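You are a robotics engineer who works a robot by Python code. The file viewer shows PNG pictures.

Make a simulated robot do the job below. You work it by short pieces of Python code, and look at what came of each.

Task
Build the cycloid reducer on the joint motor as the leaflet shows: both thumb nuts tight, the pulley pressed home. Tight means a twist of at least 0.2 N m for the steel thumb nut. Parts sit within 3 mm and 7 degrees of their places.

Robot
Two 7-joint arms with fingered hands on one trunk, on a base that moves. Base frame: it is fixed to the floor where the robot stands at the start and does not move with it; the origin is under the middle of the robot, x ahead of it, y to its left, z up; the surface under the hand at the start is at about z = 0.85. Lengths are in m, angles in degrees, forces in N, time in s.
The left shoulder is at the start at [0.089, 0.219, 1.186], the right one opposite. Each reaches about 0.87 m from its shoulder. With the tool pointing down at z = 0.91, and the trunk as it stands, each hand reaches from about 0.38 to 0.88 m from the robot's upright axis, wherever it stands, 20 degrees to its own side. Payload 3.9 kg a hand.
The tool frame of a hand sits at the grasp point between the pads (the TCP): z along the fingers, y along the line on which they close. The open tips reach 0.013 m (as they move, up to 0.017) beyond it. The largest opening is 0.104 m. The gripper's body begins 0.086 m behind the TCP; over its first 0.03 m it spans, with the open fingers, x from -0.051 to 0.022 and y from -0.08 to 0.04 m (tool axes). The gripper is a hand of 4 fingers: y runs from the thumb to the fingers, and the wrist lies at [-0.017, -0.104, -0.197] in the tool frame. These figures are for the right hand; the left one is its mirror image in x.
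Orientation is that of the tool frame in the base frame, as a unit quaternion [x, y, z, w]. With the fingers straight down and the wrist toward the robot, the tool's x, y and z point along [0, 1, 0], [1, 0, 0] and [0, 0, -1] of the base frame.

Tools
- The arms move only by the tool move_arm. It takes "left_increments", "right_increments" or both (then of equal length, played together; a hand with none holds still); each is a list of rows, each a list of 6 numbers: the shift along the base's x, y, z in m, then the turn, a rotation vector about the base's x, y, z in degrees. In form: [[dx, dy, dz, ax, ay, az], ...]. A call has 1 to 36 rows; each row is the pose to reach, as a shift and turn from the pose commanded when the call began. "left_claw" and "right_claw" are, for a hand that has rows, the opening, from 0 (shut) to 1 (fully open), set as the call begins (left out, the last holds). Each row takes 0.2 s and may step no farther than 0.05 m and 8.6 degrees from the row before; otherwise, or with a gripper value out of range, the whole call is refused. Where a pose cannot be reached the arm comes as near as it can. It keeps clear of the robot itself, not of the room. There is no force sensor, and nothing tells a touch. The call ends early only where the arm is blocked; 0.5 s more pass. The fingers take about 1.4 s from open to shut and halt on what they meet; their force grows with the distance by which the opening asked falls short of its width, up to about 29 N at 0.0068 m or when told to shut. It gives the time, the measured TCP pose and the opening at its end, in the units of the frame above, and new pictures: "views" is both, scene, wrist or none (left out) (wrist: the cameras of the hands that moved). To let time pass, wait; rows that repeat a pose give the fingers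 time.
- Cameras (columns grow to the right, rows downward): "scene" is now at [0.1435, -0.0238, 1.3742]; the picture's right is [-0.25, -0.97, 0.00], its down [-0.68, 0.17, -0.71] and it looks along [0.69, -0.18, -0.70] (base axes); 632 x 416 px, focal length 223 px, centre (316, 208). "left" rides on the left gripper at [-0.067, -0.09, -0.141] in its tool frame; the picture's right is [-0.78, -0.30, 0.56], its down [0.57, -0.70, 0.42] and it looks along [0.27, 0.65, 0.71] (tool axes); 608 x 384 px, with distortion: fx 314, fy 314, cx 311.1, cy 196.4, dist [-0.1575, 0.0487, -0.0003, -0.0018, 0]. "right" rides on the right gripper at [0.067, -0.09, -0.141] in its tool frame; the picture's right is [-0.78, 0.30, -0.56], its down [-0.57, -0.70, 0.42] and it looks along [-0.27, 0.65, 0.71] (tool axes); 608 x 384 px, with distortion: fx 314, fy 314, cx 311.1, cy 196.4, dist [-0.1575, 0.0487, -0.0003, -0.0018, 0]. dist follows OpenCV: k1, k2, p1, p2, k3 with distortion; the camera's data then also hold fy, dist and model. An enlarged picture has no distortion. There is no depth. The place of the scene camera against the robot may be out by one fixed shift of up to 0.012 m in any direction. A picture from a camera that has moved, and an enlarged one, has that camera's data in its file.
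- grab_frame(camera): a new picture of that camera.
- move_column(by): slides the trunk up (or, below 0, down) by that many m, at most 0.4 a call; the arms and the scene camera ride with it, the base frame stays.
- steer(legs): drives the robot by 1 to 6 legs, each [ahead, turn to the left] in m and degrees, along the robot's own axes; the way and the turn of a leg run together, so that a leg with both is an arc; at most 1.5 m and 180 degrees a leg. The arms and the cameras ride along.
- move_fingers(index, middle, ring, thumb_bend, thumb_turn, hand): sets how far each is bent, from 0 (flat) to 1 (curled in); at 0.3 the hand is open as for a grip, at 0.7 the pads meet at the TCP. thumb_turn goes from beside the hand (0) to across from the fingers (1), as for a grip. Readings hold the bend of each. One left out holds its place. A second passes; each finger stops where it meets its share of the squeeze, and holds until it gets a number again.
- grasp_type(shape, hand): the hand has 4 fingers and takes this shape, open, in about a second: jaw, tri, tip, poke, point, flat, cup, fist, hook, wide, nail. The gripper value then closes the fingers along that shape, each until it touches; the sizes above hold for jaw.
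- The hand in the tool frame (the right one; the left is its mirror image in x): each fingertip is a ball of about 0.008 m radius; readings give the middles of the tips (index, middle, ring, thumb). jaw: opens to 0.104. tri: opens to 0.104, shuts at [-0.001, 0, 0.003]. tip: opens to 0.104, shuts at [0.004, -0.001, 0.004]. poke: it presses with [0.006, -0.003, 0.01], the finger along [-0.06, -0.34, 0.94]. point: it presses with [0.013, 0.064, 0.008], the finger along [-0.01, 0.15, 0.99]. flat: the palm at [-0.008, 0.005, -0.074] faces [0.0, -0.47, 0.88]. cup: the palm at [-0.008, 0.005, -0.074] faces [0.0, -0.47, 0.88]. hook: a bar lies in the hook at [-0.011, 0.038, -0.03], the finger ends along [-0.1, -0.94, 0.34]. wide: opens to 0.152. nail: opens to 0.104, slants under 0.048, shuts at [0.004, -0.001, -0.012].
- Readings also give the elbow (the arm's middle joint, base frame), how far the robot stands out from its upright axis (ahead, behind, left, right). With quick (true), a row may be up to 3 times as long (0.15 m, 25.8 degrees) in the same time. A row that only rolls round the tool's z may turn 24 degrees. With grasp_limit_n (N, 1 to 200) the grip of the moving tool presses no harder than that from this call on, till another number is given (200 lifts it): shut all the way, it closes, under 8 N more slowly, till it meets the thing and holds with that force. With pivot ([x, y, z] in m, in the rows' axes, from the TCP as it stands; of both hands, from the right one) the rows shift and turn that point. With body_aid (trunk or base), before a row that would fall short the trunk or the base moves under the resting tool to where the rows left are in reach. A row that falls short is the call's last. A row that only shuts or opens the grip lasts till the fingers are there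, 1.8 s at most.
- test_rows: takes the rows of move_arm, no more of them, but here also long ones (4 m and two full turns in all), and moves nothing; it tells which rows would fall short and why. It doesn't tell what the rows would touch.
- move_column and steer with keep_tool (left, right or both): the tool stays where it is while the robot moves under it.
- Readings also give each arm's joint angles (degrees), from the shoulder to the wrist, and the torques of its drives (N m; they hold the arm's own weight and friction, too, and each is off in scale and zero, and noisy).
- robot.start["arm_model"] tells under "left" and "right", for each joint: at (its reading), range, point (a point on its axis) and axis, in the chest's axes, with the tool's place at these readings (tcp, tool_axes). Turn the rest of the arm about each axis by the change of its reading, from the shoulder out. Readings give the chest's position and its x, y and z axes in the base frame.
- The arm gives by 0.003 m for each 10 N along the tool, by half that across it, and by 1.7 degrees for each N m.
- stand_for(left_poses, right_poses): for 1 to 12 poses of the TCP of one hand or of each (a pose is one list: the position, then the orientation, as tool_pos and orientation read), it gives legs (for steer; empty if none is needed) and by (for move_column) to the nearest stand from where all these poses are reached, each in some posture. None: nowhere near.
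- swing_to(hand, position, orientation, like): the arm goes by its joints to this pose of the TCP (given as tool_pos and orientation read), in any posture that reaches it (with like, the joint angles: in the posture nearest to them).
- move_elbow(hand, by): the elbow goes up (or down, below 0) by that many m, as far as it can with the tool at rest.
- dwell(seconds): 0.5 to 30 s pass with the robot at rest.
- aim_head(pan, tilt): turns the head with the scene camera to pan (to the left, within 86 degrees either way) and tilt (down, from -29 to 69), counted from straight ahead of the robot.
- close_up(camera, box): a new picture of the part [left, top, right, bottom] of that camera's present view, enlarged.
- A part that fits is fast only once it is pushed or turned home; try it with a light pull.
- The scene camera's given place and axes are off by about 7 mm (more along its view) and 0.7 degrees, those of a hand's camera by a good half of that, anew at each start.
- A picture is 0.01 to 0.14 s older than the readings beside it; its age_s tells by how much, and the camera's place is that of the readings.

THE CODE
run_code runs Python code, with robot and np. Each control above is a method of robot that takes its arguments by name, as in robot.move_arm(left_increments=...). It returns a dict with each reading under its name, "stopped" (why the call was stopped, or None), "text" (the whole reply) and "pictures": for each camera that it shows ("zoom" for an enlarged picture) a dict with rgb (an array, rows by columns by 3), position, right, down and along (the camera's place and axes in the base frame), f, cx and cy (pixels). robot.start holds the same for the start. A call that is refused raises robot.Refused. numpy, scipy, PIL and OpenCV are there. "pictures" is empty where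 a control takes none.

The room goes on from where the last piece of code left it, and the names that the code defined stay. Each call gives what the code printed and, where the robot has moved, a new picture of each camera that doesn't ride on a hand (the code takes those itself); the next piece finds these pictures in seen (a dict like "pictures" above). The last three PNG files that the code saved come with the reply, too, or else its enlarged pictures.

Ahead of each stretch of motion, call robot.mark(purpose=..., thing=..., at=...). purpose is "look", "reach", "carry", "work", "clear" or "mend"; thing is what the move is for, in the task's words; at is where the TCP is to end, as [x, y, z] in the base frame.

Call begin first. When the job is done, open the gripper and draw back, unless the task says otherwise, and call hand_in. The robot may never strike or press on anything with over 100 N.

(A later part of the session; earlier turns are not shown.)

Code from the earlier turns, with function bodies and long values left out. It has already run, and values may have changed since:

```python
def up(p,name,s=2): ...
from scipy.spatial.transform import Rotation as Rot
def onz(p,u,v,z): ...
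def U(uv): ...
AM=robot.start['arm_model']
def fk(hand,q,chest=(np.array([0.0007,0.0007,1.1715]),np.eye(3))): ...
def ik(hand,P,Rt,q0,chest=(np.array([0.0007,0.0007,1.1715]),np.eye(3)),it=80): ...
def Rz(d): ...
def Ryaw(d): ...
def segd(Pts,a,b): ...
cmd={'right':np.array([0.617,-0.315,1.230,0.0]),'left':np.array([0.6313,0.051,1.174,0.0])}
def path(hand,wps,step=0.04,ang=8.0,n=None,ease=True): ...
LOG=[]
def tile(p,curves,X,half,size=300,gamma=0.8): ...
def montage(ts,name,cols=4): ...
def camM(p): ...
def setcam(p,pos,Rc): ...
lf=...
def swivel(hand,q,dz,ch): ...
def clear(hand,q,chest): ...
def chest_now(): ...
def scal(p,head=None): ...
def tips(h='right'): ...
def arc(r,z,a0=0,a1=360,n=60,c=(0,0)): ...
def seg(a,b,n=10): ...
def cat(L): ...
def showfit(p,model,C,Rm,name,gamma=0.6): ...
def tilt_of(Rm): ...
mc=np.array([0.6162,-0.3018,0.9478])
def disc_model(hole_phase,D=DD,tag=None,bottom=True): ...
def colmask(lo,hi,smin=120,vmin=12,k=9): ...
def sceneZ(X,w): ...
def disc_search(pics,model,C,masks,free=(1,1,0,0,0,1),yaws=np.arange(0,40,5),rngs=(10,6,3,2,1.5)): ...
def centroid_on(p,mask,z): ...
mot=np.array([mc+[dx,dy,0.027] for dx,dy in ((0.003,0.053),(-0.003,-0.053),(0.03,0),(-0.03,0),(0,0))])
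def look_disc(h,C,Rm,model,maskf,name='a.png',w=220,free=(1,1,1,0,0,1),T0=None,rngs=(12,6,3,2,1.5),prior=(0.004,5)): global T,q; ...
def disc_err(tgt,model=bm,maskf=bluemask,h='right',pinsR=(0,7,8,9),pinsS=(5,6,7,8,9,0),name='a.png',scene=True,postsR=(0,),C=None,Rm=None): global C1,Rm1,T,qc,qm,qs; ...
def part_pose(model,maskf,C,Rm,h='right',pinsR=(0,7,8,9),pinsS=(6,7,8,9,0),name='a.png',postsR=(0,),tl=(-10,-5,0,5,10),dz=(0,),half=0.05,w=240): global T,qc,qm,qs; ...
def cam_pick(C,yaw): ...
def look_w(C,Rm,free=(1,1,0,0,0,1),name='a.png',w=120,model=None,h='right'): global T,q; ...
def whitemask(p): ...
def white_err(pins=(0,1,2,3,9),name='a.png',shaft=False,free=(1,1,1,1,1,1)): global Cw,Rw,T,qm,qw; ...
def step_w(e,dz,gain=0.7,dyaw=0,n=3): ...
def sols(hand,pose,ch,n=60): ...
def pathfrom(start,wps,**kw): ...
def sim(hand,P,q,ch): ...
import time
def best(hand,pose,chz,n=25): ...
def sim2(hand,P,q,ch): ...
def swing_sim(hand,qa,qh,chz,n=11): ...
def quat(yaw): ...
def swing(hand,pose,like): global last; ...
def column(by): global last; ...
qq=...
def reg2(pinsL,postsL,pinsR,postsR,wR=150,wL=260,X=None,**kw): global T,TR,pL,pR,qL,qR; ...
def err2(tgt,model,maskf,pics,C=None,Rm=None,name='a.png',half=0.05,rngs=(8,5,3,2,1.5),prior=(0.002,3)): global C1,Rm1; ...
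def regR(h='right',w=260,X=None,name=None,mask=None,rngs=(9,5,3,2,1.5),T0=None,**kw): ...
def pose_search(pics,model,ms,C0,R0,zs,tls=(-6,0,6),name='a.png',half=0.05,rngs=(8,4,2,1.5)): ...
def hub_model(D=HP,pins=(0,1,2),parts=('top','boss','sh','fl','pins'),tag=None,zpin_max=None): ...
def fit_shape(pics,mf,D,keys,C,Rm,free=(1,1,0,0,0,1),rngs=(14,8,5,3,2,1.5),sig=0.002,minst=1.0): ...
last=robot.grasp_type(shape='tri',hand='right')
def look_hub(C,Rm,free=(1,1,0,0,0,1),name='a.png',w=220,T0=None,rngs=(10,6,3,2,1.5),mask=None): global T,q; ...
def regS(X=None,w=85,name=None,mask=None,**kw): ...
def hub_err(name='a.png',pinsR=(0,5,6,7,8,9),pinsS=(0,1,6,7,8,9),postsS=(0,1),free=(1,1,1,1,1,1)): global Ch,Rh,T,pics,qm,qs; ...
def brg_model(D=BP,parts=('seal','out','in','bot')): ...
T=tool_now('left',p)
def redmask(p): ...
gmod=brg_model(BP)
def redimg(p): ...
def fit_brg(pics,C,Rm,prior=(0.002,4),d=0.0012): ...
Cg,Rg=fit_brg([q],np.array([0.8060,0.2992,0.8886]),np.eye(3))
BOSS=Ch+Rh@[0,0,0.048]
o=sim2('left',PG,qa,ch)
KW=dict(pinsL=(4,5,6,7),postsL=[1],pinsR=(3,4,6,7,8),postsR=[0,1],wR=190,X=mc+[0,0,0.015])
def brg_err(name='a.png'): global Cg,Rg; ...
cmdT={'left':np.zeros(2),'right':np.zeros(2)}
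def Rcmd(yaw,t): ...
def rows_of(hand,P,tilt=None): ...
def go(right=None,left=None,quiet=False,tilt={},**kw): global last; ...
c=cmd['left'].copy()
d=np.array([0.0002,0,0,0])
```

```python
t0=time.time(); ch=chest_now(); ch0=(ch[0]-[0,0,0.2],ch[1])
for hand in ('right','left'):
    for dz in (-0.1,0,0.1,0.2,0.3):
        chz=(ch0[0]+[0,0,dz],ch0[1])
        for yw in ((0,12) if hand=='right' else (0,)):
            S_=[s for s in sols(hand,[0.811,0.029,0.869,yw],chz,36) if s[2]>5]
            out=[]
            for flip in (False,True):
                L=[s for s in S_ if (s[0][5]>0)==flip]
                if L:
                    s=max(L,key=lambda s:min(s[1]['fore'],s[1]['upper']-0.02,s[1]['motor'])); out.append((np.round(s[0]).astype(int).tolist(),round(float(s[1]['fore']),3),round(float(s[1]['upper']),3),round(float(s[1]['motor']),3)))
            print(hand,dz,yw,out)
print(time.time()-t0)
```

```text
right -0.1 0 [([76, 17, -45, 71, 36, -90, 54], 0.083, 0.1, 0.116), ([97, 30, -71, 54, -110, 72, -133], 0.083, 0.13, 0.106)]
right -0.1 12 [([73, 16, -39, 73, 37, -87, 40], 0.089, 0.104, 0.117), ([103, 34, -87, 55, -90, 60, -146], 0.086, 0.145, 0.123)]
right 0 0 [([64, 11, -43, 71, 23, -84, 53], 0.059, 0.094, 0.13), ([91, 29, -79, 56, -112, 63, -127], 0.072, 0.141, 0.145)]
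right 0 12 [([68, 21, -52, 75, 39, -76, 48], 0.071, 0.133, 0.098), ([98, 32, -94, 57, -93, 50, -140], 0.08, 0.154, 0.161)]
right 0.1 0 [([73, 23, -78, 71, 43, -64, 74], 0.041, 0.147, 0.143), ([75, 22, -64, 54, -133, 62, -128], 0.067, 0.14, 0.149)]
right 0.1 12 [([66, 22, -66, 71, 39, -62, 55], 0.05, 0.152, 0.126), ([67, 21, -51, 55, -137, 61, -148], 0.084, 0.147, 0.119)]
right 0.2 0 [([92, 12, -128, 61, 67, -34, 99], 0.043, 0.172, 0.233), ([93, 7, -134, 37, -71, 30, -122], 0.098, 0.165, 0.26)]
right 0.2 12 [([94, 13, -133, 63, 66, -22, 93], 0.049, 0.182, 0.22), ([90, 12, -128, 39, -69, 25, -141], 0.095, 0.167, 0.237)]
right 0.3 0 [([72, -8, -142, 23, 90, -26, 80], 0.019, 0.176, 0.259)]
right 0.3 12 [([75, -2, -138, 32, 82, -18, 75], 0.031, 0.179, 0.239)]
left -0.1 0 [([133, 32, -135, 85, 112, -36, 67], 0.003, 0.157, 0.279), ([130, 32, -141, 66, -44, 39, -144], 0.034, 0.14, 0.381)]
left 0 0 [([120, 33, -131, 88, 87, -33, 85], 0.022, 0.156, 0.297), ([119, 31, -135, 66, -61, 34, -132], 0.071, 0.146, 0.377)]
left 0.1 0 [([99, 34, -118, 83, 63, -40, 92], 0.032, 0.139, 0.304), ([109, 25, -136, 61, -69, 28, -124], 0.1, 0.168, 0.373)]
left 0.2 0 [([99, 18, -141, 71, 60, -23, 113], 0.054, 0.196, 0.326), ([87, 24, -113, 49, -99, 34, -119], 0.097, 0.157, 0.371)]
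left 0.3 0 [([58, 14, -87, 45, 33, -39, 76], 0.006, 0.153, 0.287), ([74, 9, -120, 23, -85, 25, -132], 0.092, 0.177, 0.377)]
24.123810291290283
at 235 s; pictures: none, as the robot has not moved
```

```python
park=[0.43,0.42,1.10,-10]
sv=cmd['left'].copy(); cmd['left']=sv+[0,0,-0.001,0]; c=cmd['left'].copy()
Pp=path('left',[c+[0,0,0.035,0],[0.60,-0.27,1.10,-12],[0.54,-0.10,1.19,-12],[0.47,0.20,1.19,-10],park],step=0.045); cmd['left']=sv
o=sim2('left',Pp,np.array(last['left_joint angles']),chest_now()); print(len(Pp),np.round(o[0]),o[1:],fk('left',o[0],chest_now())[2][3])
qq=o[0]
for f in np.linspace(0,1,6):
    chz=(chest_now()[0]-[0,0,0.27*f],chest_now()[1]); qq,e_=ik('left',np.array(park[:3]),Ryaw(park[3]),qq,chz); print(np.round(qq),round(e_,4),{k:round(float(v),3) for k,v in clear('left',qq,chz).items()},np.round(fk('left',qq,chz)[2][3],2))
print(np.round(Pp,3))
```

```text
Traceback (most recent call last):
  File "code167", line 4, in <module>
    o=sim2('left',Pp,np.array(last['left_joint angles']),chest_now()); print(len(Pp),np.round(o[0]),o[1:],fk('left',o[0],chest_now())[2][3])
                                                                                              ~^^^
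TypeError: 'NoneType' object is not subscriptable
at 235 s; pictures: none, as the robot has not moved
```

```python
c=cmd['left'].copy(); qa=np.array(last['left_joint angles']); ch=chest_now()
opts={'a':[c+[0,0,0.035,0],[0.66,-0.25,1.04,-18],[0.705,-0.12,1.065,-30],[0.72,0.10,1.10,-35],[0.68,0.33,1.14,-25],[0.62,0.43,1.14,-20]],
      'b':[c+[0,0,0.035,0],[0.63,-0.25,1.08,-18],[0.64,-0.08,1.17,-30],[0.60,0.20,1.19,-35],[0.52,0.42,1.14,-30]],
      'c':[c+[0,0,0.035,0],[0.66,-0.25,1.04,-18],[0.705,-0.12,1.065,-30],[0.73,0.10,1.08,-40],[0.72,0.32,1.08,-50],[0.68,0.42,1.06,-50]]}
for k,w in opts.items():
    Pp=path('left',w,step=0.045); o=sim2('left',Pp,qa,ch)
    if o is None: print(k,None); continue
    print(k,len(Pp),np.round(o[0]),o[1:]); qq=o[0]
    for f in (0.33,0.66,1):
        chz=(ch[0]-[0,0,0.27*f],ch[1]); qq,e_=ik('left',np.array(w[-1][:3]),Ryaw(w[-1][3]),qq,chz); print('    ',np.round(qq),round(e_,4),{k:round(float(v),3) for k,v in clear('left',qq,chz).items()},np.round(fk('left',qq,chz)[2][3],2))
```

```text
a 21 [ 89. 117. -90. 116. 110. -47.  -6.] ({'fore': 0.1, 'upper': 0.188, 'hand': 0.121, 'cam': 0.101, 'wrist': 0.1}, 17, 43)
     [ 96. 116. -83. 111. 114. -61.  -5.] 0.0 {'fore': 0.257, 'wrist': 0.257, 'upper': 0.353, 'hand': 0.161, 'cam': 0.194, 'low': 1.283, 'motor': 0.772} [0.18 0.49 1.28]
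     [102. 111. -76. 102. 116. -75.  -4.] 0.0 {'fore': 0.256, 'wrist': 0.256, 'upper': 0.312, 'hand': 0.161, 'cam': 0.194, 'low': 1.202, 'motor': 0.772} [0.2  0.48 1.2 ]
     [109. 102. -70.  88. 114. -89.  -3.] 0.0 {'fore': 0.246, 'wrist': 0.256, 'upper': 0.271, 'hand': 0.161, 'cam': 0.194, 'low': 1.129, 'motor': 0.772} [0.24 0.47 1.13]
b 21 [ 84. 135. -85. 129. 124. -51. -25.] ({'fore': 0.115, 'upper': 0.188, 'hand': 0.124, 'cam': 0.181, 'wrist': 0.157}, 8, 51)
     [ 90. 134. -75. 124. 128. -65. -21.] 0.0 {'fore': 0.295, 'wrist': 0.295, 'upper': 0.352, 'hand': 0.147, 'cam': 0.243, 'low': 1.28, 'motor': 0.798} [0.09 0.47 1.28]
     [ 94. 128. -65. 114. 130. -78. -16.] 0.0 {'fore': 0.294, 'wrist': 0.294, 'upper': 0.311, 'hand': 0.147, 'cam': 0.243, 'low': 1.194, 'motor': 0.798} [0.12 0.47 1.19]
     [ 98. 117. -55. 100. 128. -94. -10.] 0.0 {'fore': 0.294, 'wrist': 0.294, 'upper': 0.268, 'hand': 0.147, 'cam': 0.243, 'low': 1.113, 'motor': 0.799} [0.17 0.48 1.11]
c 20 [ 74.  94. -81.  89. 133. -54. -53.] ({'fore': 0.102, 'upper': 0.188, 'hand': 0.122, 'cam': 0.101, 'wrist': 0.102}, 17, 40)
     [ 81.  97. -77.  88. 131. -64. -47.] 0.0 {'fore': 0.23, 'wrist': 0.234, 'upper': 0.337, 'hand': 0.16, 'cam': 0.165, 'low': 1.267, 'motor': 0.77} [0.28 0.48 1.27]
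     [ 89.  96. -73.  82. 130. -76. -42.] 0.0 {'fore': 0.219, 'wrist': 0.231, 'upper': 0.295, 'hand': 0.16, 'cam': 0.165, 'low': 1.192, 'motor': 0.769} [0.28 0.47 1.19]
     [ 98.  90. -69.  71. 127. -89. -39.] 0.0 {'fore': 0.202, 'wrist': 0.229, 'upper': 0.245, 'hand': 0.16, 'cam': 0.165, 'low': 1.119, 'motor': 0.765} [0.31 0.46 1.12]
at 235 s; pictures: none, as the robot has not moved
```

```python
c=cmd['left'].copy()
r=go(left=[c+[0,0,-0.0012,0]])
robot.mark(purpose='clear',thing='bearing',at=[0.62,0.43,1.14])
c=cmd['left'].copy(); w=opts['a']; w[0]=c+[0,0,0.035,0]
Pp=np.vstack([[c+[0,0,0.0008,0]],[c+[0,0,0.0015,0]],path('left',w,step=0.045)])
r=go(left=Pp,left_claw=0.47,tilt={'left':[0,0]}); print(last['left_joint angles'])
TR,qR,pR=regR('right',pins=(3,4,6,7,8),posts=[0,1],shaft=False,w=190)
qs=regS(pins=(0,1,5,6,7,8,9),shaft=False,w=70); pics=[qR,qs]
Cg=BOSS+[0,0,-0.013]; Cg,Rg=fit_brg(pics,Cg,np.eye(3)); print('bearing top',(Cg-mc)*1e3,tilt_of(Rg))
montage([tile(p,[Cg+gmod(Rg.T@(p['position']-Cg))[0]@Rg.T],mc+[0,0,0.012],0.04,640,0.6) for p in pics],'a.png',2)
qc=sceneZ([0.811,0.029,0.868],60); up(qc,'b.png')
```

```text
left t 235.9 cmd [  0.6172  -0.3025   0.9644 -10.    ] err mm [0.  1.  1.4] rot [0.01 0.11 0.09] grip 0.0308 tau [15.28, 6.98, 7.52, -0.23, -1.48, 0.02, -0.13]
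left t 241.9 cmd [  0.62   0.43   1.14 -20.  ] err mm [ 1.2 -0.1 -1.5] rot [-0.09 -0.07  0.05] grip 0.0486 tau [8.29, 4.99, 9.37, -0.98, -0.8, 0.81, -0.15]
[86.8, 116.6, -87.7, 116.0, 110.4, -47.3, -6.1]
reg right (160, 182) tool [ 0.6598 -0.4688  0.9758] vs read [ 0.  -0.  -3.7] vs cmd [-0.2  1.2 -4.2] rot [ 0.77 -0.08 -0.  ]
reg scene (244, 283) [ 0.5  2.6 -7.3]
  seal [ 0.6161 -0.3023  0.9625] [-0.2 -0.7] (143, 176) all [ 0.616  -0.3022  0.9622] [-0.1  0.3] (239, 285)
bearing top [-0.2486 -0.4435 14.4121] (array([-0.1,  0.3]), 0.0)
at 242 s; pictures: scene, a.png, b.png
```

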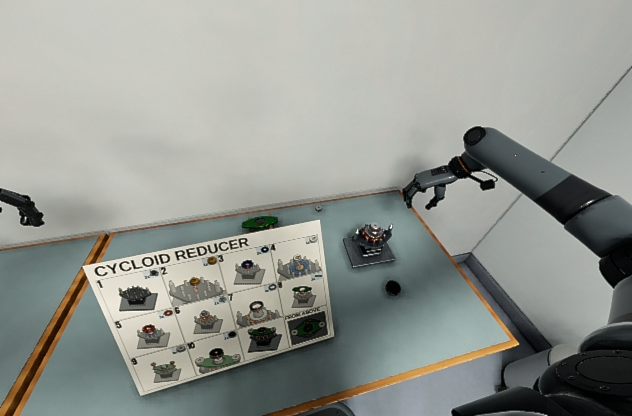

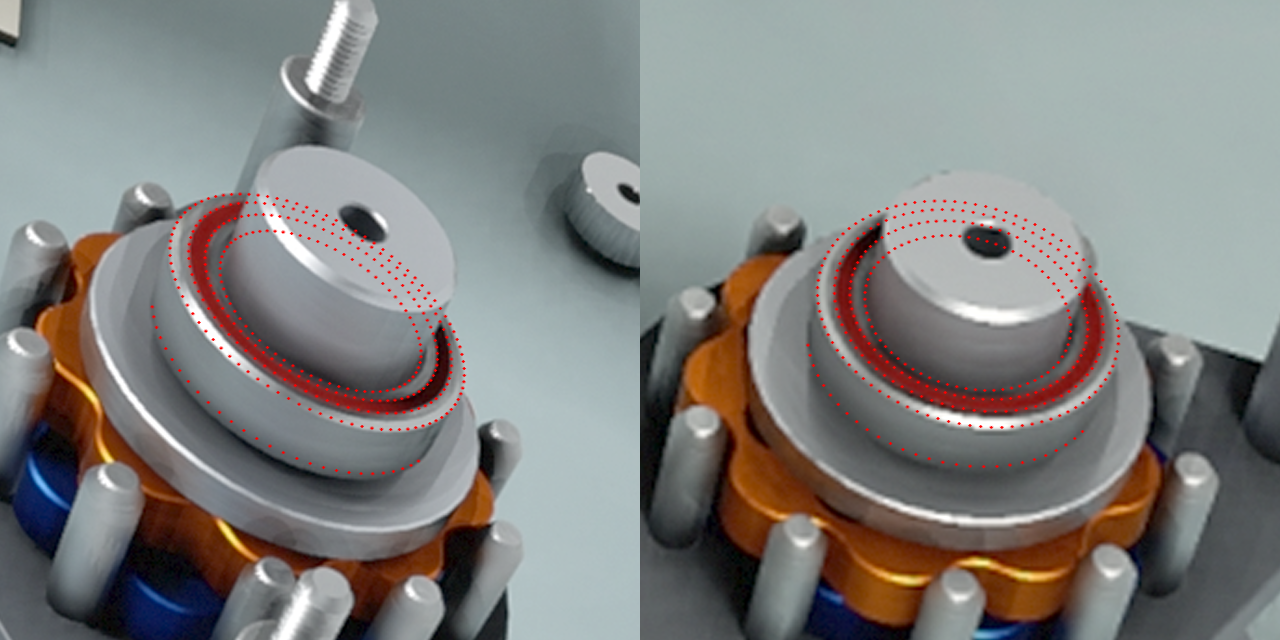

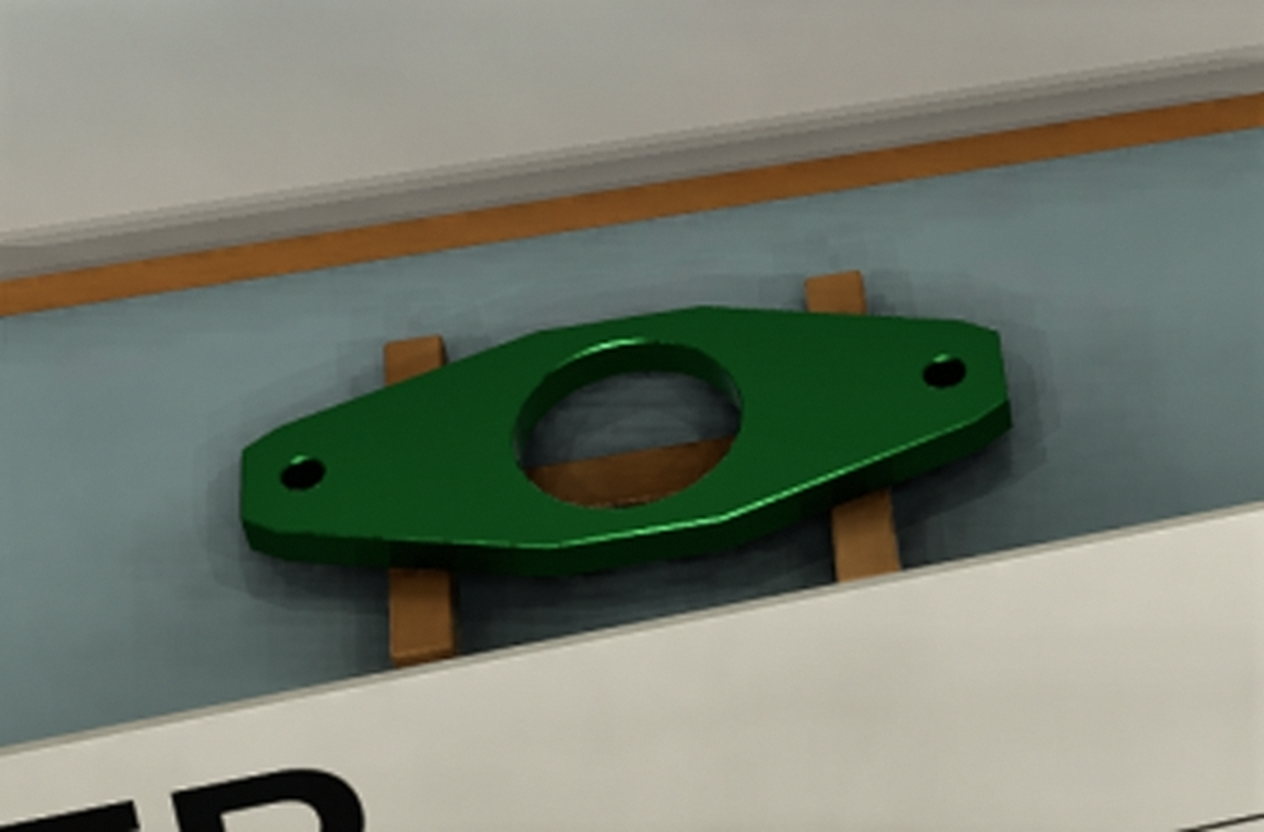

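```python
BRG=Cg.copy()
qc=setcam(qc,qc['position']+(qs['position']-scal(robot.grab_frame(camera='scene')['pictures']['scene'])['position'])*0,camM(qc))
for z in (0.866,0.868,0.870):
    a=onz(qc,*U((302,472)),z); b=onz(qc,*U((943,371)),z); print(z,a,b,np.linalg.norm(a-b))
z=0.868; a=onz(qc,*U((302,472)),z); b=onz(qc,*U((943,371)),z); Cc=(a+b)/2; ang=np.degrees(np.arctan2(*(a-b)[1::-1])); print(Cc,ang)
for uv in ((541,331),(703,306),(960,321),(998,332),(1006,398),(975,418),(720,520),(553,546),(275,533),(243,519),(242,450),(270,433)):
    print(uv,np.round(Rz(-ang)@(onz(qc,*U(uv),z)-Cc)*1e3,1))
CP=dict(a=0.014,w=0.0255,b=0.057,wb=0.011,L=0.0625,wl=0.008,th=0.007,rc=0.0187,rh=0.0035)
def cover_model(D=CP,bottom=True):
    """origin: middle of the top face; x along the long axis"""
    def m(v):
        q1=[(D['L'],D['wl']),(D['b'],D['wb']),(D['a'],D['w'])]; pts=q1+[(-x,y) for x,y in q1[::-1]]; pts=pts+[(-x,-y) for x,y in pts]; L=[]
        for i in range(12):
            A=np.r_[pts[i],-0.0002]; B=np.r_[pts[(i+1)%12],-0.0002]; n=(2,16,10,16,2,6)[i%6]; L.append(seg(A,B,n))
            nr=np.array([(B-A)[1],-(B-A)[0]]); nr/=np.linalg.norm(nr); dv=v[:2]-A[:2]
            if bottom and nr@dv/np.linalg.norm(dv)>0.3: L.append(seg(A-[0,0,D['th']-0.0004],B-[0,0,D['th']-0.0004],n))
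        L.append(arc(D['rc'],-0.0004,n=60))
        for s in (-1,1): L.append(arc(D['rh'],-0.0003,n=20,c=(s*0.053,0)))
        return cat(L)
    return m
Cc,Rc,CP2,info=fit_shape([qc],lambda D:cover_model(D),CP,['a','w','b','wb','L','wl','th','rc','rh'],Cc,Rz(ang),rngs=(6,4,3,2,1.5))
print(Cc,tilt_of(Rc),{k:round(float(v)*1e3,2) for k,v in CP2.items()},info); showfit(qc,cover_model(CP2),Cc,Rc,'a.png')
```

```text
0.866 [0.8133 0.0836 0.866 ] [ 0.8111 -0.0229  0.866 ] 0.10656268001190054
0.868 [0.8114 0.0832 0.868 ] [ 0.8092 -0.023   0.868 ] 0.10620241093824612
0.87 [0.8095 0.0828 0.87  ] [ 0.8073 -0.023   0.87  ] 0.1058421418645917
[0.8103 0.0301 0.868 ] 88.79556551168801
(541, 331) [ 13.2 -24.1   0. ]
(703, 306) [-14.2 -24.1   0. ]
(960, 321) [-57.1 -11.1   0. ]
(998, 332) [-63.2  -7.1   0. ]
(1006, 398) [-62.9   8.5   0. ]
(975, 418) [-57.3  11.9   0. ]
(720, 520) [-14.   25.6   0. ]
(553, 546) [13.  25.4  0. ]
(275, 533) [57.4 12.7  0. ]
(243, 519) [62.6  8.5  0. ]
(242, 450) [62.9 -7.2  0. ]
(270, 433) [ 58.3 -10.1   0. ]
[0.8097 0.0301 0.868 ] (array([0., 0.]), 88.7) {'a': 14.09, 'w': 25.12, 'b': 57.12, 'wb': 12.01, 'L': 63.17, 'wl': 7.95, 'th': 7.45, 'rc': 18.86, 'rh': 3.34} (185, 212)
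at 242 s; pictures: a.png
```

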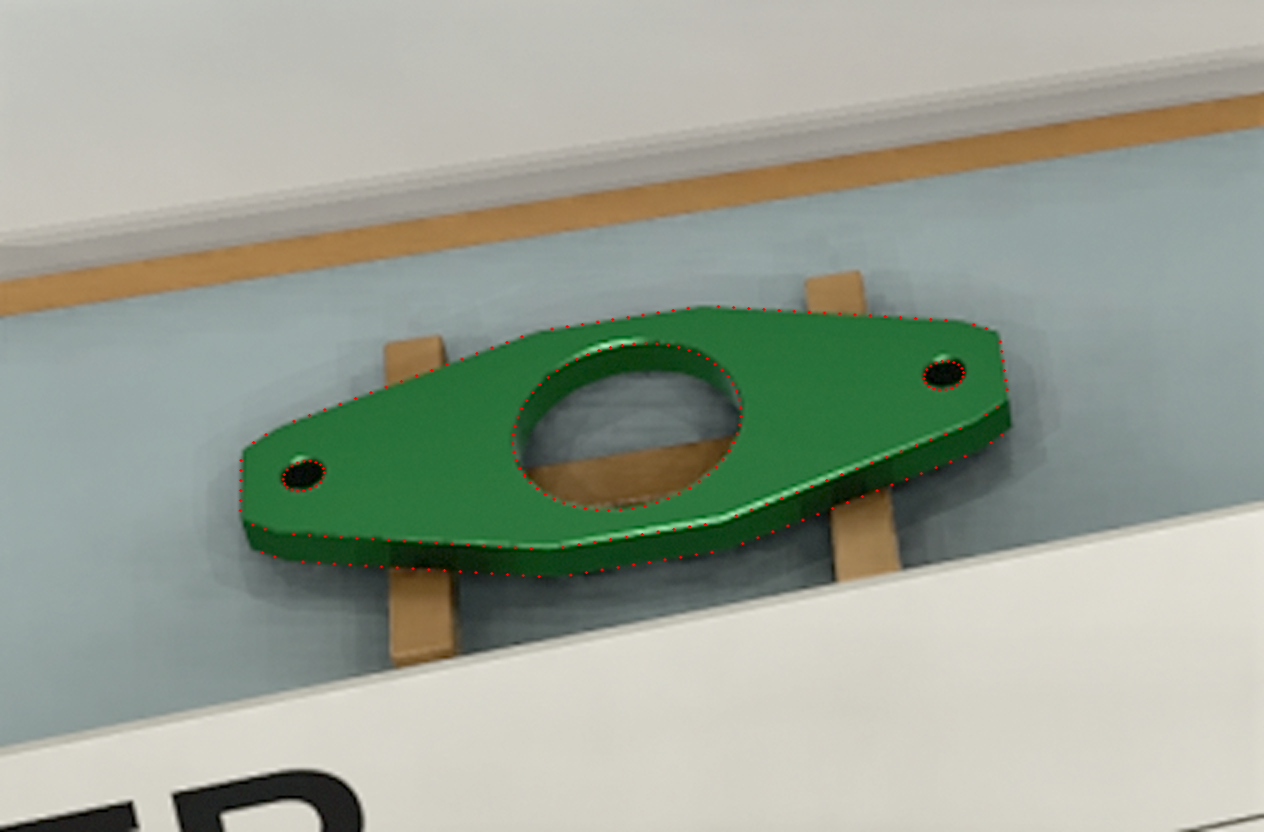

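```python
CP=dict(a=0.014,w=0.025,b=0.057,wb=0.012,L=0.063,wl=0.008,th=0.0075,rc=0.0188,rh=0.0034); cvm=cover_model(CP)
print(mot.shape,mot.min(0),mot.max(0),lf.shape,lf.min(0),lf.max(0))
def sim3(hand,P,q,ch,trace=False):
    rg=np.array(AM[hand]['range']); mn={}; mg=999; s6=999
    for p in P:
        q,e=ik(hand,np.array(p[:3]),Ryaw(p[3]),q,ch,it=25)
        if e>1e-3: return None
        c=clear(hand,q,ch); pts=fk(hand,q,ch)[2]; c['elb_motor']=segd(mot,pts[3],pts[4]); c['up_motor']=segd(mot,pts[1],pts[3]); c['elb_leaf']=segd(lf,pts[3],pts[4])
        for k in c: mn[k]=min(mn.get(k,9),round(float(c[k]),3))
        mg=min(mg,np.minimum(q-rg[:,0],rg[:,1]-q).min()); s6=min(s6,abs(q[5]))
        if trace: print(np.round(p,3),np.round(q),{k:round(float(v),3) for k,v in c.items()},np.round(pts[3],2))
    return q,mn,round(mg),round(s6)
def pathr(start,wps,**kw):
    sv=cmd['right'].copy(); cmd['right']=np.array(start,float); P=path('right',wps,**kw); cmd['right']=sv; return P
pickC=[0.8097,0.0301,0.870,-1.3]
ch=chest_now()
for down in (0.25,0.3):
    qq=np.array(last['right_joint angles'])
    for f in np.linspace(0,1,8): chz=(ch[0]-[0,0,down*f],ch[1]); qq,e_=ik('right',cmd['right'][:3],Ryaw(60),qq,chz)
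    print('down',down,np.round(qq),fk('right',qq,chz)[2][3])
    PC=path('right',[[0.72,-0.40,1.0,45],[0.79,-0.22,0.99,20],[0.812,-0.04,0.95,3],[0.81,0.025,0.915,-1.3],pickC],step=0.04)
    for de in (0,-0.03,0.03,0.06):
        o=sim3('right',PC,swivel('right',qq,de,chz),chz); print('  ',de,None if o is None else (np.round(o[0]),o[1:],np.round(fk('right',o[0],chz)[2][3],3)))
```

```text
(5, 3) [ 0.5862 -0.3548  0.9748] [ 0.6462 -0.2488  0.9748] (1760, 3) [ 0.412 -0.118  0.85 ] [0.555 0.305 1.116]
down 0.25 [ 50.  83. -16.  75. 114. -97. -48.] [ 0.3068 -0.4943  1.0381]
   0 (array([ 81.,  26., -63.,  75.,  48., -81.,  66.]), ({'fore': 0.056, 'wrist': 0.11, 'upper': 0.131, 'hand': 0.15, 'cam': 0.139, 'low': 0.995, 'motor': 0.087, 'elb_motor': 0.102, 'up_motor': 0.117, 'elb_leaf': 0.064}, 20, 80), array([ 0.484, -0.25 ,  0.999]))
   -0.03 (array([ 77.,  22., -57.,  74.,  42., -84.,  63.]), ({'fore': 0.06, 'wrist': 0.111, 'upper': 0.121, 'hand': 0.15, 'cam': 0.139, 'low': 0.969, 'motor': 0.079, 'elb_motor': 0.087, 'up_motor': 0.112, 'elb_leaf': 0.064}, 13, 84), array([ 0.482, -0.241,  0.977]))
   0.03 (array([ 86.,  29., -71.,  76.,  55., -77.,  69.]), ({'fore': 0.05, 'wrist': 0.109, 'upper': 0.139, 'hand': 0.15, 'cam': 0.139, 'low': 1.025, 'motor': 0.095, 'elb_motor': 0.11, 'up_motor': 0.122, 'elb_leaf': 0.063}, 25, 74), array([ 0.485, -0.256,  1.025]))
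   0.06 (array([ 94.,  32., -83.,  78.,  64., -70.,  74.]), ({'fore': 0.037, 'wrist': 0.108, 'upper': 0.146, 'hand': 0.15, 'cam': 0.139, 'low': 1.068, 'motor': 0.126, 'elb_motor': 0.129, 'up_motor': 0.146, 'elb_leaf': 0.058}, 30, 66), array([ 0.483, -0.258,  1.068]))
down 0.3 [  60.   81.  -18.   69.  111. -104.  -46.] [ 0.3263 -0.4837  1.0049]
   0 (array([ 86.,  26., -62.,  74.,  52., -84.,  64.]), ({'fore': 0.059, 'wrist': 0.111, 'upper': 0.123, 'hand': 0.15, 'cam': 0.139, 'low': 0.975, 'motor': 0.083, 'elb_motor': 0.09, 'up_motor': 0.113, 'elb_leaf': 0.065}, 13, 84), array([ 0.486, -0.245,  0.977]))
   -0.03 (array([ 81.,  21., -52.,  72.,  43., -88.,  60.]), ({'fore': 0.066, 'wrist': 0.113, 'upper': 0.109, 'hand': 0.15, 'cam': 0.139, 'low': 0.94, 'motor': 0.066, 'elb_motor': 0.071, 'up_motor': 0.108, 'elb_leaf': 0.067}, 6, 88), array([ 0.485, -0.231,  0.947]))
   0.03 (array([ 92.,  30., -72.,  75.,  61., -78.,  68.]), ({'fore': 0.05, 'wrist': 0.11, 'upper': 0.133, 'hand': 0.15, 'cam': 0.139, 'low': 1.01, 'motor': 0.091, 'elb_motor': 0.107, 'up_motor': 0.118, 'elb_leaf': 0.06}, 19, 78), array([ 0.484, -0.253,  1.01 ]))
   0.06 (array([102.,  33., -87.,  77.,  73., -69.,  72.]), ({'fore': 0.032, 'wrist': 0.109, 'upper': 0.141, 'hand': 0.15, 'cam': 0.139, 'low': 1.059, 'motor': 0.129, 'elb_motor': 0.132, 'up_motor': 0.148, 'elb_leaf': 0.051}, 24, 69), array([ 0.475, -0.252,  1.059]))
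at 242 s; pictures: none, as the robot has not moved
```

```python
down=0.28
qq=np.array(last['right_joint angles'])
for f in np.linspace(0,1,8): chz=(ch[0]-[0,0,down*f],ch[1]); qq,e_=ik('right',cmd['right'][:3],Ryaw(60),qq,chz)
PC=path('right',[[0.72,-0.40,1.0,45],[0.79,-0.22,0.99,20],[0.812,-0.04,0.95,3],[0.81,0.025,0.915,-1.3],pickC],step=0.04)
o=sim3('right',PC,qq,chz,trace=True)
print(AM['right']['point'])
```

```text
[ 0.674 -0.456  0.986 56.627] [ 58.  80. -19.  72. 110. -99. -42.] {'fore': 0.388, 'wrist': 0.397, 'upper': 0.281, 'hand': 0.371, 'cam': 0.377, 'low': 1.014, 'motor': 0.244, 'elb_motor': 0.267, 'up_motor': 0.317, 'elb_leaf': 0.398} [ 0.33 -0.48  1.02]
[ 0.699 -0.429  0.996 50.595] [ 62.  78. -22.  74. 105. -96. -34.] {'fore': 0.361, 'wrist': 0.369, 'upper': 0.281, 'hand': 0.355, 'cam': 0.341, 'low': 1.015, 'motor': 0.227, 'elb_motor': 0.247, 'up_motor': 0.3, 'elb_leaf': 0.384} [ 0.34 -0.48  1.02]
[ 0.721 -0.398  1.    44.657] [ 65.  75. -24.  77. 101. -92. -25.] {'fore': 0.33, 'wrist': 0.335, 'upper': 0.28, 'hand': 0.338, 'cam': 0.302, 'low': 1.016, 'motor': 0.208, 'elb_motor': 0.228, 'up_motor': 0.286, 'elb_leaf': 0.365} [ 0.35 -0.47  1.02]
[ 0.739 -0.364  0.999 39.099] [ 66.  73. -27.  80.  96. -88. -15.] {'fore': 0.296, 'wrist': 0.298, 'upper': 0.278, 'hand': 0.321, 'cam': 0.263, 'low': 1.015, 'motor': 0.188, 'elb_motor': 0.209, 'up_motor': 0.273, 'elb_leaf': 0.345} [ 0.36 -0.46  1.02]
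[ 0.755 -0.33   0.998 33.936] [ 68.  70. -30.  83.  92. -86.  -6.] {'fore': 0.261, 'wrist': 0.262, 'upper': 0.276, 'hand': 0.3, 'cam': 0.226, 'low': 1.014, 'motor': 0.17, 'elb_motor': 0.189, 'up_motor': 0.258, 'elb_leaf': 0.323} [ 0.38 -0.45  1.02]
[ 0.769 -0.295  0.996 29.084] [ 71.  67. -33.  85.  86. -84.   3.] {'fore': 0.225, 'wrist': 0.226, 'upper': 0.272, 'hand': 0.276, 'cam': 0.193, 'low': 1.014, 'motor': 0.155, 'elb_motor': 0.17, 'up_motor': 0.241, 'elb_leaf': 0.299} [ 0.39 -0.44  1.02]
[ 0.781 -0.258  0.993 24.495] [ 73.  64. -37.  86.  81. -83.  12.] {'fore': 0.191, 'wrist': 0.193, 'upper': 0.266, 'hand': 0.25, 'cam': 0.166, 'low': 1.015, 'motor': 0.143, 'elb_motor': 0.152, 'up_motor': 0.222, 'elb_leaf': 0.274} [ 0.41 -0.43  1.02]
[ 0.79  -0.221  0.99  20.152] [ 75.  60. -40.  87.  76. -83.  20.] {'fore': 0.159, 'wrist': 0.162, 'upper': 0.258, 'hand': 0.222, 'cam': 0.147, 'low': 1.015, 'motor': 0.127, 'elb_motor': 0.134, 'up_motor': 0.202, 'elb_leaf': 0.247} [ 0.42 -0.41  1.02]
[ 0.797 -0.184  0.986 16.091] [ 78.  56. -43.  87.  72. -83.  28.] {'fore': 0.129, 'wrist': 0.136, 'upper': 0.248, 'hand': 0.195, 'cam': 0.139, 'low': 1.016, 'motor': 0.113, 'elb_motor': 0.115, 'up_motor': 0.18, 'elb_leaf': 0.22} [ 0.43 -0.39  1.02]
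[ 0.803 -0.147  0.979 12.327] [ 80.  51. -47.  86.  68. -84.  36.] {'fore': 0.103, 'wrist': 0.12, 'upper': 0.234, 'hand': 0.174, 'cam': 0.145, 'low': 1.017, 'motor': 0.101, 'elb_motor': 0.101, 'up_motor': 0.159, 'elb_leaf': 0.191} [ 0.45 -0.37  1.02]
[ 0.808 -0.11   0.971  8.848] [ 82.  46. -50.  84.  64. -85.  42.] {'fore': 0.083, 'wrist': 0.115, 'upper': 0.217, 'hand': 0.162, 'cam': 0.153, 'low': 1.017, 'motor': 0.092, 'elb_motor': 0.095, 'up_motor': 0.14, 'elb_leaf': 0.162} [ 0.46 -0.34  1.02]
[ 0.811 -0.074  0.961  5.659] [ 84.  41. -53.  82.  61. -85.  48.] {'fore': 0.07, 'wrist': 0.114, 'upper': 0.197, 'hand': 0.159, 'cam': 0.16, 'low': 1.016, 'motor': 0.087, 'elb_motor': 0.095, 'up_motor': 0.124, 'elb_leaf': 0.133} [ 0.47 -0.32  1.02]
[ 0.812 -0.037  0.949  2.792] [ 86.  36. -55.  79.  58. -86.  54.] {'fore': 0.064, 'wrist': 0.112, 'upper': 0.173, 'hand': 0.156, 'cam': 0.166, 'low': 1.015, 'motor': 0.086, 'elb_motor': 0.101, 'up_motor': 0.116, 'elb_leaf': 0.104} [ 0.48 -0.29  1.02]
[ 0.811 -0.001  0.936  0.256] [ 87.  31. -58.  76.  56. -86.  59.] {'fore': 0.058, 'wrist': 0.111, 'upper': 0.147, 'hand': 0.153, 'cam': 0.17, 'low': 1.013, 'motor': 0.088, 'elb_motor': 0.108, 'up_motor': 0.116, 'elb_leaf': 0.078} [ 0.48 -0.26  1.01]
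[ 0.81   0.026  0.912 -1.3  ] [ 87.  27. -60.  73.  53. -85.  63.] {'fore': 0.058, 'wrist': 0.115, 'upper': 0.127, 'hand': 0.15, 'cam': 0.178, 'low': 1.004, 'motor': 0.09, 'elb_motor': 0.112, 'up_motor': 0.12, 'elb_leaf': 0.064} [ 0.49 -0.24  1.01]
[ 0.81   0.03   0.883 -1.3  ] [ 85.  26. -62.  74.  52. -83.  64.] {'fore': 0.067, 'wrist': 0.127, 'upper': 0.128, 'hand': 0.154, 'cam': 0.19, 'low': 0.99, 'motor': 0.086, 'elb_motor': 0.106, 'up_motor': 0.116, 'elb_leaf': 0.071} [ 0.49 -0.25  0.99]
[ 0.81  0.03  0.87 -1.3 ] [ 84.  26. -62.  75.  51. -82.  65.] {'fore': 0.071, 'wrist': 0.133, 'upper': 0.129, 'hand': 0.158, 'cam': 0.196, 'low': 0.983, 'motor': 0.085, 'elb_motor': 0.103, 'up_motor': 0.115, 'elb_leaf': 0.075} [ 0.49 -0.25  0.99]
[[0.0698, -0.1534, 0.0001], [0.0854, -0.2208, 0.007], [0.1041, -0.305, 0.0165], [0.1703, -0.4944, 0.0564], [0.2487, -0.4428, 0.1195], [0.4132, -0.3318, 0.2542], [0.4463, -0.3318, 0.2102]]
at 242 s; pictures: none, as the robot has not moved
```

```python
wC=[[0.72,-0.40,0.985,45],[0.785,-0.24,0.96,26],[0.803,-0.12,0.915,15],[0.808,-0.02,0.897,5],[0.8097,0.0301,0.891,-1.3]]
PC=path('right',wC,step=0.04); o=sim3('right',PC,qq,chz); print(np.round(o[0]),o[1:])
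robot.mark(purpose='reach',thing='cover',at=pickC[:3])
last=robot.move_column(by=-0.28,keep_tool='both'); print(last['time'],last['stopped'],last['chest position'],[np.round((np.array(last[h+'_tool_pos'])-cmd[h][:3])*1e3,1) for h in cmd],last['right_joint angles'],last['right_orientation'])
o=sim3('right',PC,np.array(last['right_joint angles']),chest_now()); print(np.round(o[0]),o[1:])
```

```text
[ 85.  25. -60.  74.  51. -84.  63.] ({'fore': 0.065, 'wrist': 0.113, 'upper': 0.125, 'hand': 0.152, 'cam': 0.142, 'low': 0.982, 'motor': 0.063, 'elb_motor': 0.065, 'up_motor': 0.108, 'elb_leaf': 0.069}, 16, 78)
246.7 None [0.1062, -0.0084, 0.9801] [array([-1.1,  1. , -0.2]), array([0.5, 0. , 0.9])] [56.0, 81.8, -17.2, 71.9, 112.2, -101.3, -46.6] [0.259, 0.966, 0.002, -0.002]
[ 85.  25. -60.  74.  51. -85.  63.] ({'fore': 0.066, 'wrist': 0.113, 'upper': 0.125, 'hand': 0.152, 'cam': 0.142, 'low': 0.981, 'motor': 0.063, 'elb_motor': 0.064, 'up_motor': 0.107, 'elb_leaf': 0.07}, 16, 78)
at 247 s; pictures: scene
```

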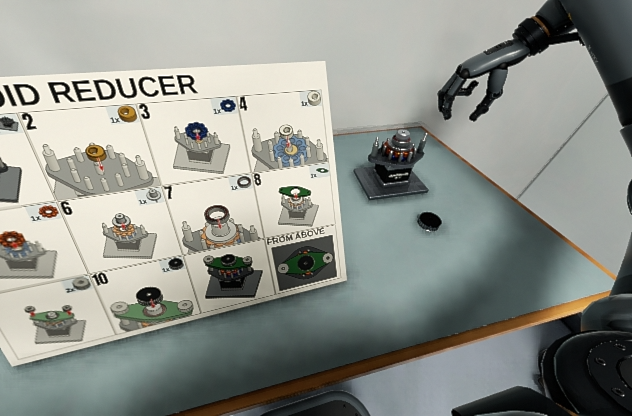

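```python
qa=np.array(last['right_joint angles']); ch=chest_now(); res=[]
for z1 in (0.97,0.99):
    for z2 in (0.94,0.96,0.975):
        for z3 in (0.905,0.92,0.935):
            for y2,y3 in ((15,5),(24,12)):
                w=[[0.72,-0.40,0.99,45],[0.785,-0.24,z1,30],[0.803,-0.12,z2,y2],[0.808,-0.03,z3,y3],[0.8097,0.0301,0.891,-1.3]]
                o=sim3('right',path('right',w,step=0.03),qa,ch); m=o[1]
                res.append((round(min(m['fore']-0.035,m['motor']-0.045,m['elb_motor']-0.05,m['elb_leaf']-0.04),3),z1,z2,z3,y2,m['fore'],m['motor'],m['elb_motor'],m['elb_leaf'],w))
res.sort(key=lambda r:(-r[0],-r[5]-r[6]))
for r_ in res[:8]: print(r_[:-1])
wC=res[0][-1]
```

```text
(0.029, 0.97, 0.975, 0.935, 15, 0.065, 0.08, 0.092, 0.069)
(0.029, 0.99, 0.975, 0.935, 15, 0.065, 0.08, 0.092, 0.069)
(0.029, 0.97, 0.96, 0.935, 15, 0.065, 0.079, 0.086, 0.069)
(0.029, 0.99, 0.96, 0.935, 15, 0.065, 0.079, 0.085, 0.069)
(0.029, 0.97, 0.975, 0.935, 24, 0.065, 0.078, 0.089, 0.069)
(0.029, 0.99, 0.975, 0.935, 24, 0.065, 0.078, 0.089, 0.069)
(0.029, 0.97, 0.96, 0.935, 24, 0.065, 0.077, 0.084, 0.069)
(0.029, 0.99, 0.96, 0.935, 24, 0.065, 0.077, 0.083, 0.069)
at 247 s; pictures: none, as the robot has not moved
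```

```python
wC=[[0.72,-0.40,0.988,45],[0.785,-0.24,0.985,29],[0.803,-0.12,0.97,15],[0.808,-0.03,0.932,5],[0.8097,0.0301,0.891,-1.3]]
PC=path('right',wC,step=0.036); o=sim3('right',PC,qa,ch); print(o[1])
r=go(right=PC,right_claw=0.6); tips(); print(last['right_joint angles'],clear('right',np.array(last['right_joint angles']),chest_now()))
greenmask=colmask(45,90,smin=110,vmin=8,k=9)
p=robot.grab_frame(camera='right')['pictures']['right']; up(p,'b.png')
Cc,Rc=look_disc('right',np.r_[Cc[:2],0.869],Rc,cvm,greenmask,w=340,free=(1,1,1,0,0,1),rngs=(12,8,4,2,1.5))
```

```text
{'fore': 0.065, 'wrist': 0.109, 'upper': 0.126, 'hand': 0.15, 'cam': 0.138, 'low': 0.993, 'motor': 0.079, 'elb_motor': 0.09, 'up_motor': 0.11, 'elb_leaf': 0.069}
right t 250.7 cmd [ 0.8097  0.0301  0.891  -1.3   ] err mm [-0.5  2.3  0. ] rot [-0.08  0.08 -0.08] grip 0.061 tau [16.87, 5.87, 7.71, 1.63, -1.22, 0.44, 0.02]
  tips [[0.0098, 0.0392, 0.0039], [-0.0104, 0.0388, 0.0046], [-0.0306, -0.0074, -0.0539], [0.0001, -0.0404, 0.0037]] [0.46, 0.46, 0.95, 0.48, 1.0]
[85.8, 25.5, -61.2, 73.5, 52.1, -84.0, 63.9] {'fore': np.float64(0.06419470909366165), 'wrist': np.float64(0.12316390656584626), 'upper': np.float64(0.12415722821375137), 'hand': np.float64(0.1530134271620265), 'cam': np.float64(0.18658382733720796), 'low': np.float64(0.9939918415075442), 'motor': np.float64(0.08812438219999076)}
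tool [0.8084 0.0327 0.8911] part [0.8092 0.0282 0.8683] (array([0., 0.]), 88.9) (128, 156) in tool [-0.0044  0.0009  0.0227] rel yaw 90.2
at 251 s; pictures: scene, b.png, a.png
```

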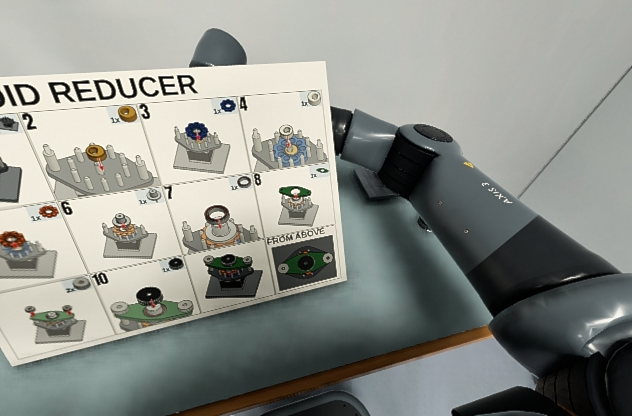

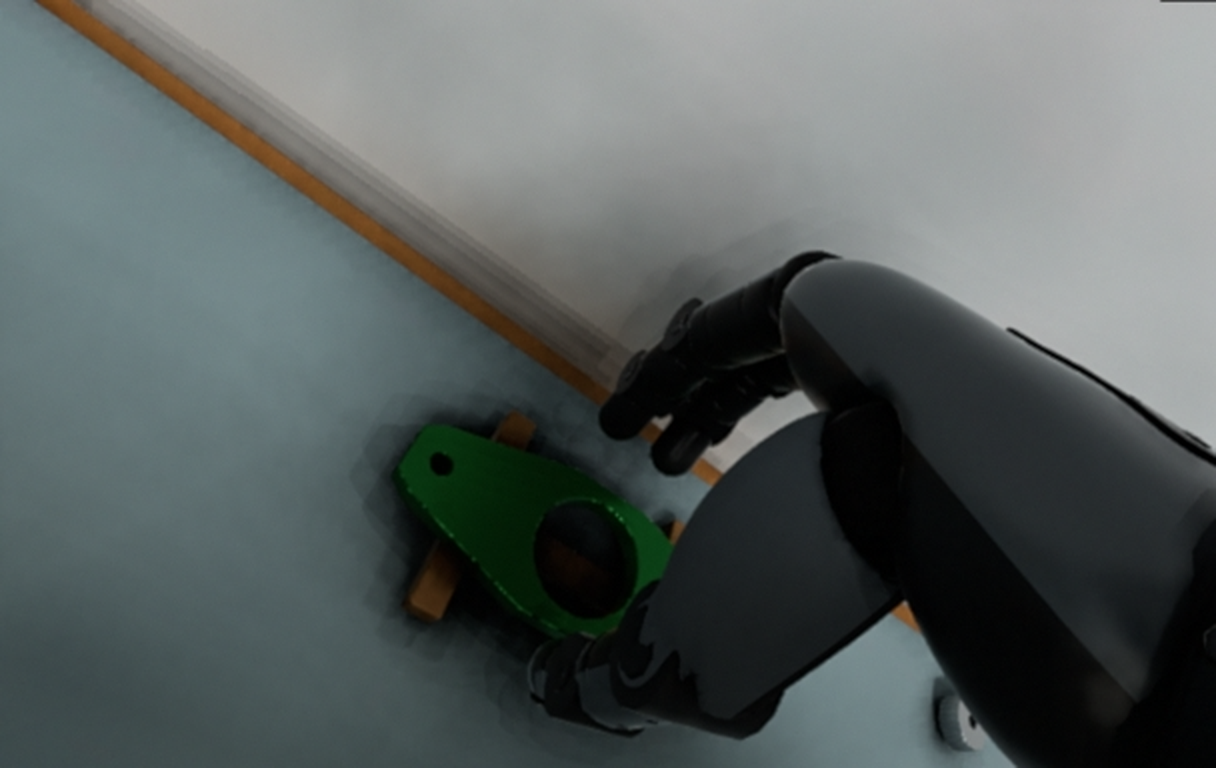

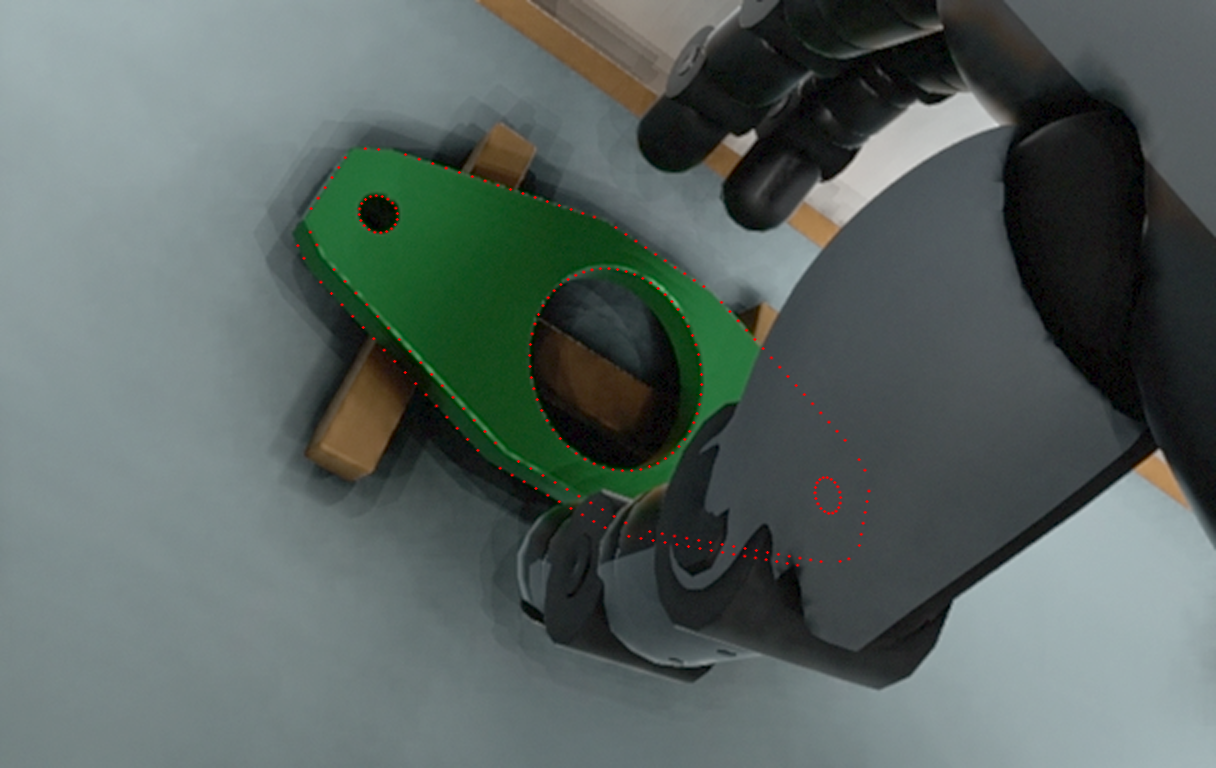

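```python
c=cmd['right'].copy(); d=np.array([0.0009,-0.0026,-0.022,0.2])
r=go(right=[c+d*[0.6,0.6,0.3,0.6],c+d*[1,1,0.65,1],c+d*[1,1,0.9,1],c+d]); tips()
Cc,Rc=look_disc('right',Cc,Rc,cvm,greenmask,w=340,free=(1,1,1,0,0,1),rngs=(12,8,4,2,1.5))
```

```text
right t 251.8 cmd [ 0.8106  0.0275  0.869  -1.1   ] err mm [-2.1  3.2 -1.6] rot [-0.16  0.   -0.03] grip 0.061 tau [17.43, 5.61, 8.06, 2.04, -1.22, 0.39, 0.07]
  tips [[0.0098, 0.0392, 0.0039], [-0.0104, 0.0388, 0.0046], [-0.0306, -0.0074, -0.0539], [0.0001, -0.0404, 0.0037]] [0.46, 0.46, 0.95, 0.48, 1.0]
tool [0.8088 0.0309 0.8682] part [0.8086 0.0297 0.8683] (array([0., 0.]), 89.1) (126, 141) in tool [-0.0012 -0.0002 -0.0001] rel yaw 90.2
at 252 s; pictures: scene, a.png
```

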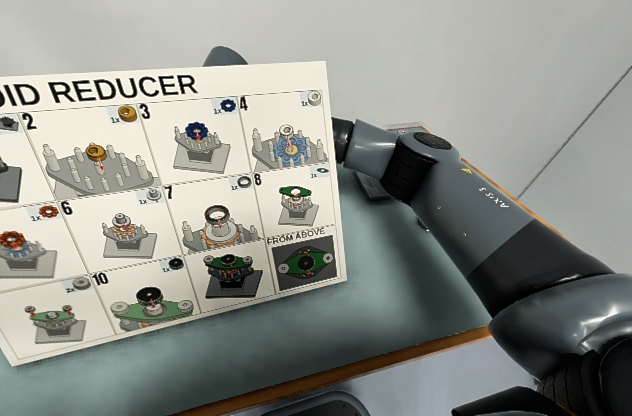

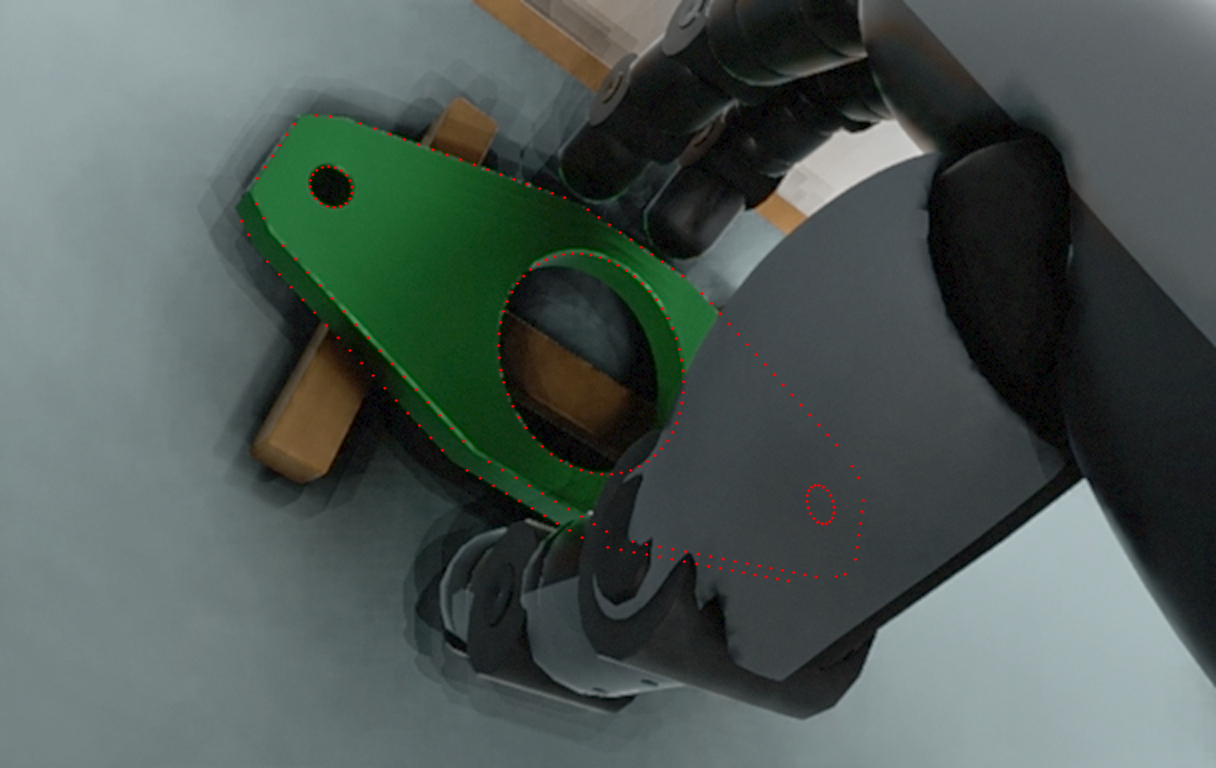

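```python
r=go(right=[cmd['right'].copy()],right_claw=0.0,grasp_limit_n=6); tips()
Cc,Rc=look_disc('right',Cc,Rc,cvm,greenmask,w=340,free=(1,1,1,1,1,1),rngs=(8,4,2,1.5),name='b.png')
robot.mark(purpose='carry',thing='cover',at=[0.616,-0.302,0.963])
c=cmd['right'].copy()
r=go(right=[c+[0,0,z,0] for z in (0.003,0.008,0.015,0.022)]); tips()
Cc,Rc=look_disc('right',Cc+[0,0,0.022],Rc,cvm,greenmask,w=340,free=(1,1,1,1,1,1),rngs=(12,8,4,2,1.5))
```

```text
right t 253.1 cmd [ 0.8106  0.0275  0.869  -1.1   ] err mm [-1.8  0.8 -0.1] rot [-0.16  0.   -0.03] grip 0.0464 tau [17.43, 5.02, 7.78, 1.87, -1.21, 0.35, 0.12]
  tips [[0.0095, 0.03, 0.0047], [-0.011, 0.0307, 0.0041], [-0.0306, -0.0074, -0.0539], [-0.0002, -0.0326, 0.0024]] [0.52, 0.53, 0.95, 0.51, 1.0]
tool [0.8089 0.0289 0.8685] part [0.8067 0.0279 0.8688] (array([ 0.1, -0.5]), 89.5) (110, 127) in tool [-0.0011 -0.0021 -0.0003] rel yaw 90.7
right t 254.3 cmd [ 0.8106  0.0275  0.891  -1.1   ] err mm [ 0.4  2.8 -1.6] rot [-0.16  0.   -0.03] grip 0.0457 tau [18.22, 4.74, 7.95, 1.21, -1.27, 0.31, 0.02]
  tips [[0.0095, 0.03, 0.0047], [-0.0111, 0.0296, 0.0038], [-0.0294, -0.0062, -0.0632], [-0.0002, -0.0319, 0.0033]] [0.53, 0.53, 1.0, 0.52, 1.0]
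tool [0.8103 0.0302 0.8892] part [0.8092 0.0289 0.8887] (array([-0.5, -0. ]), 87.9) (114, 128) in tool [-0.0013 -0.0011  0.0005] rel yaw 89.1
at 254 s; pictures: scene, b.png, a.png
```

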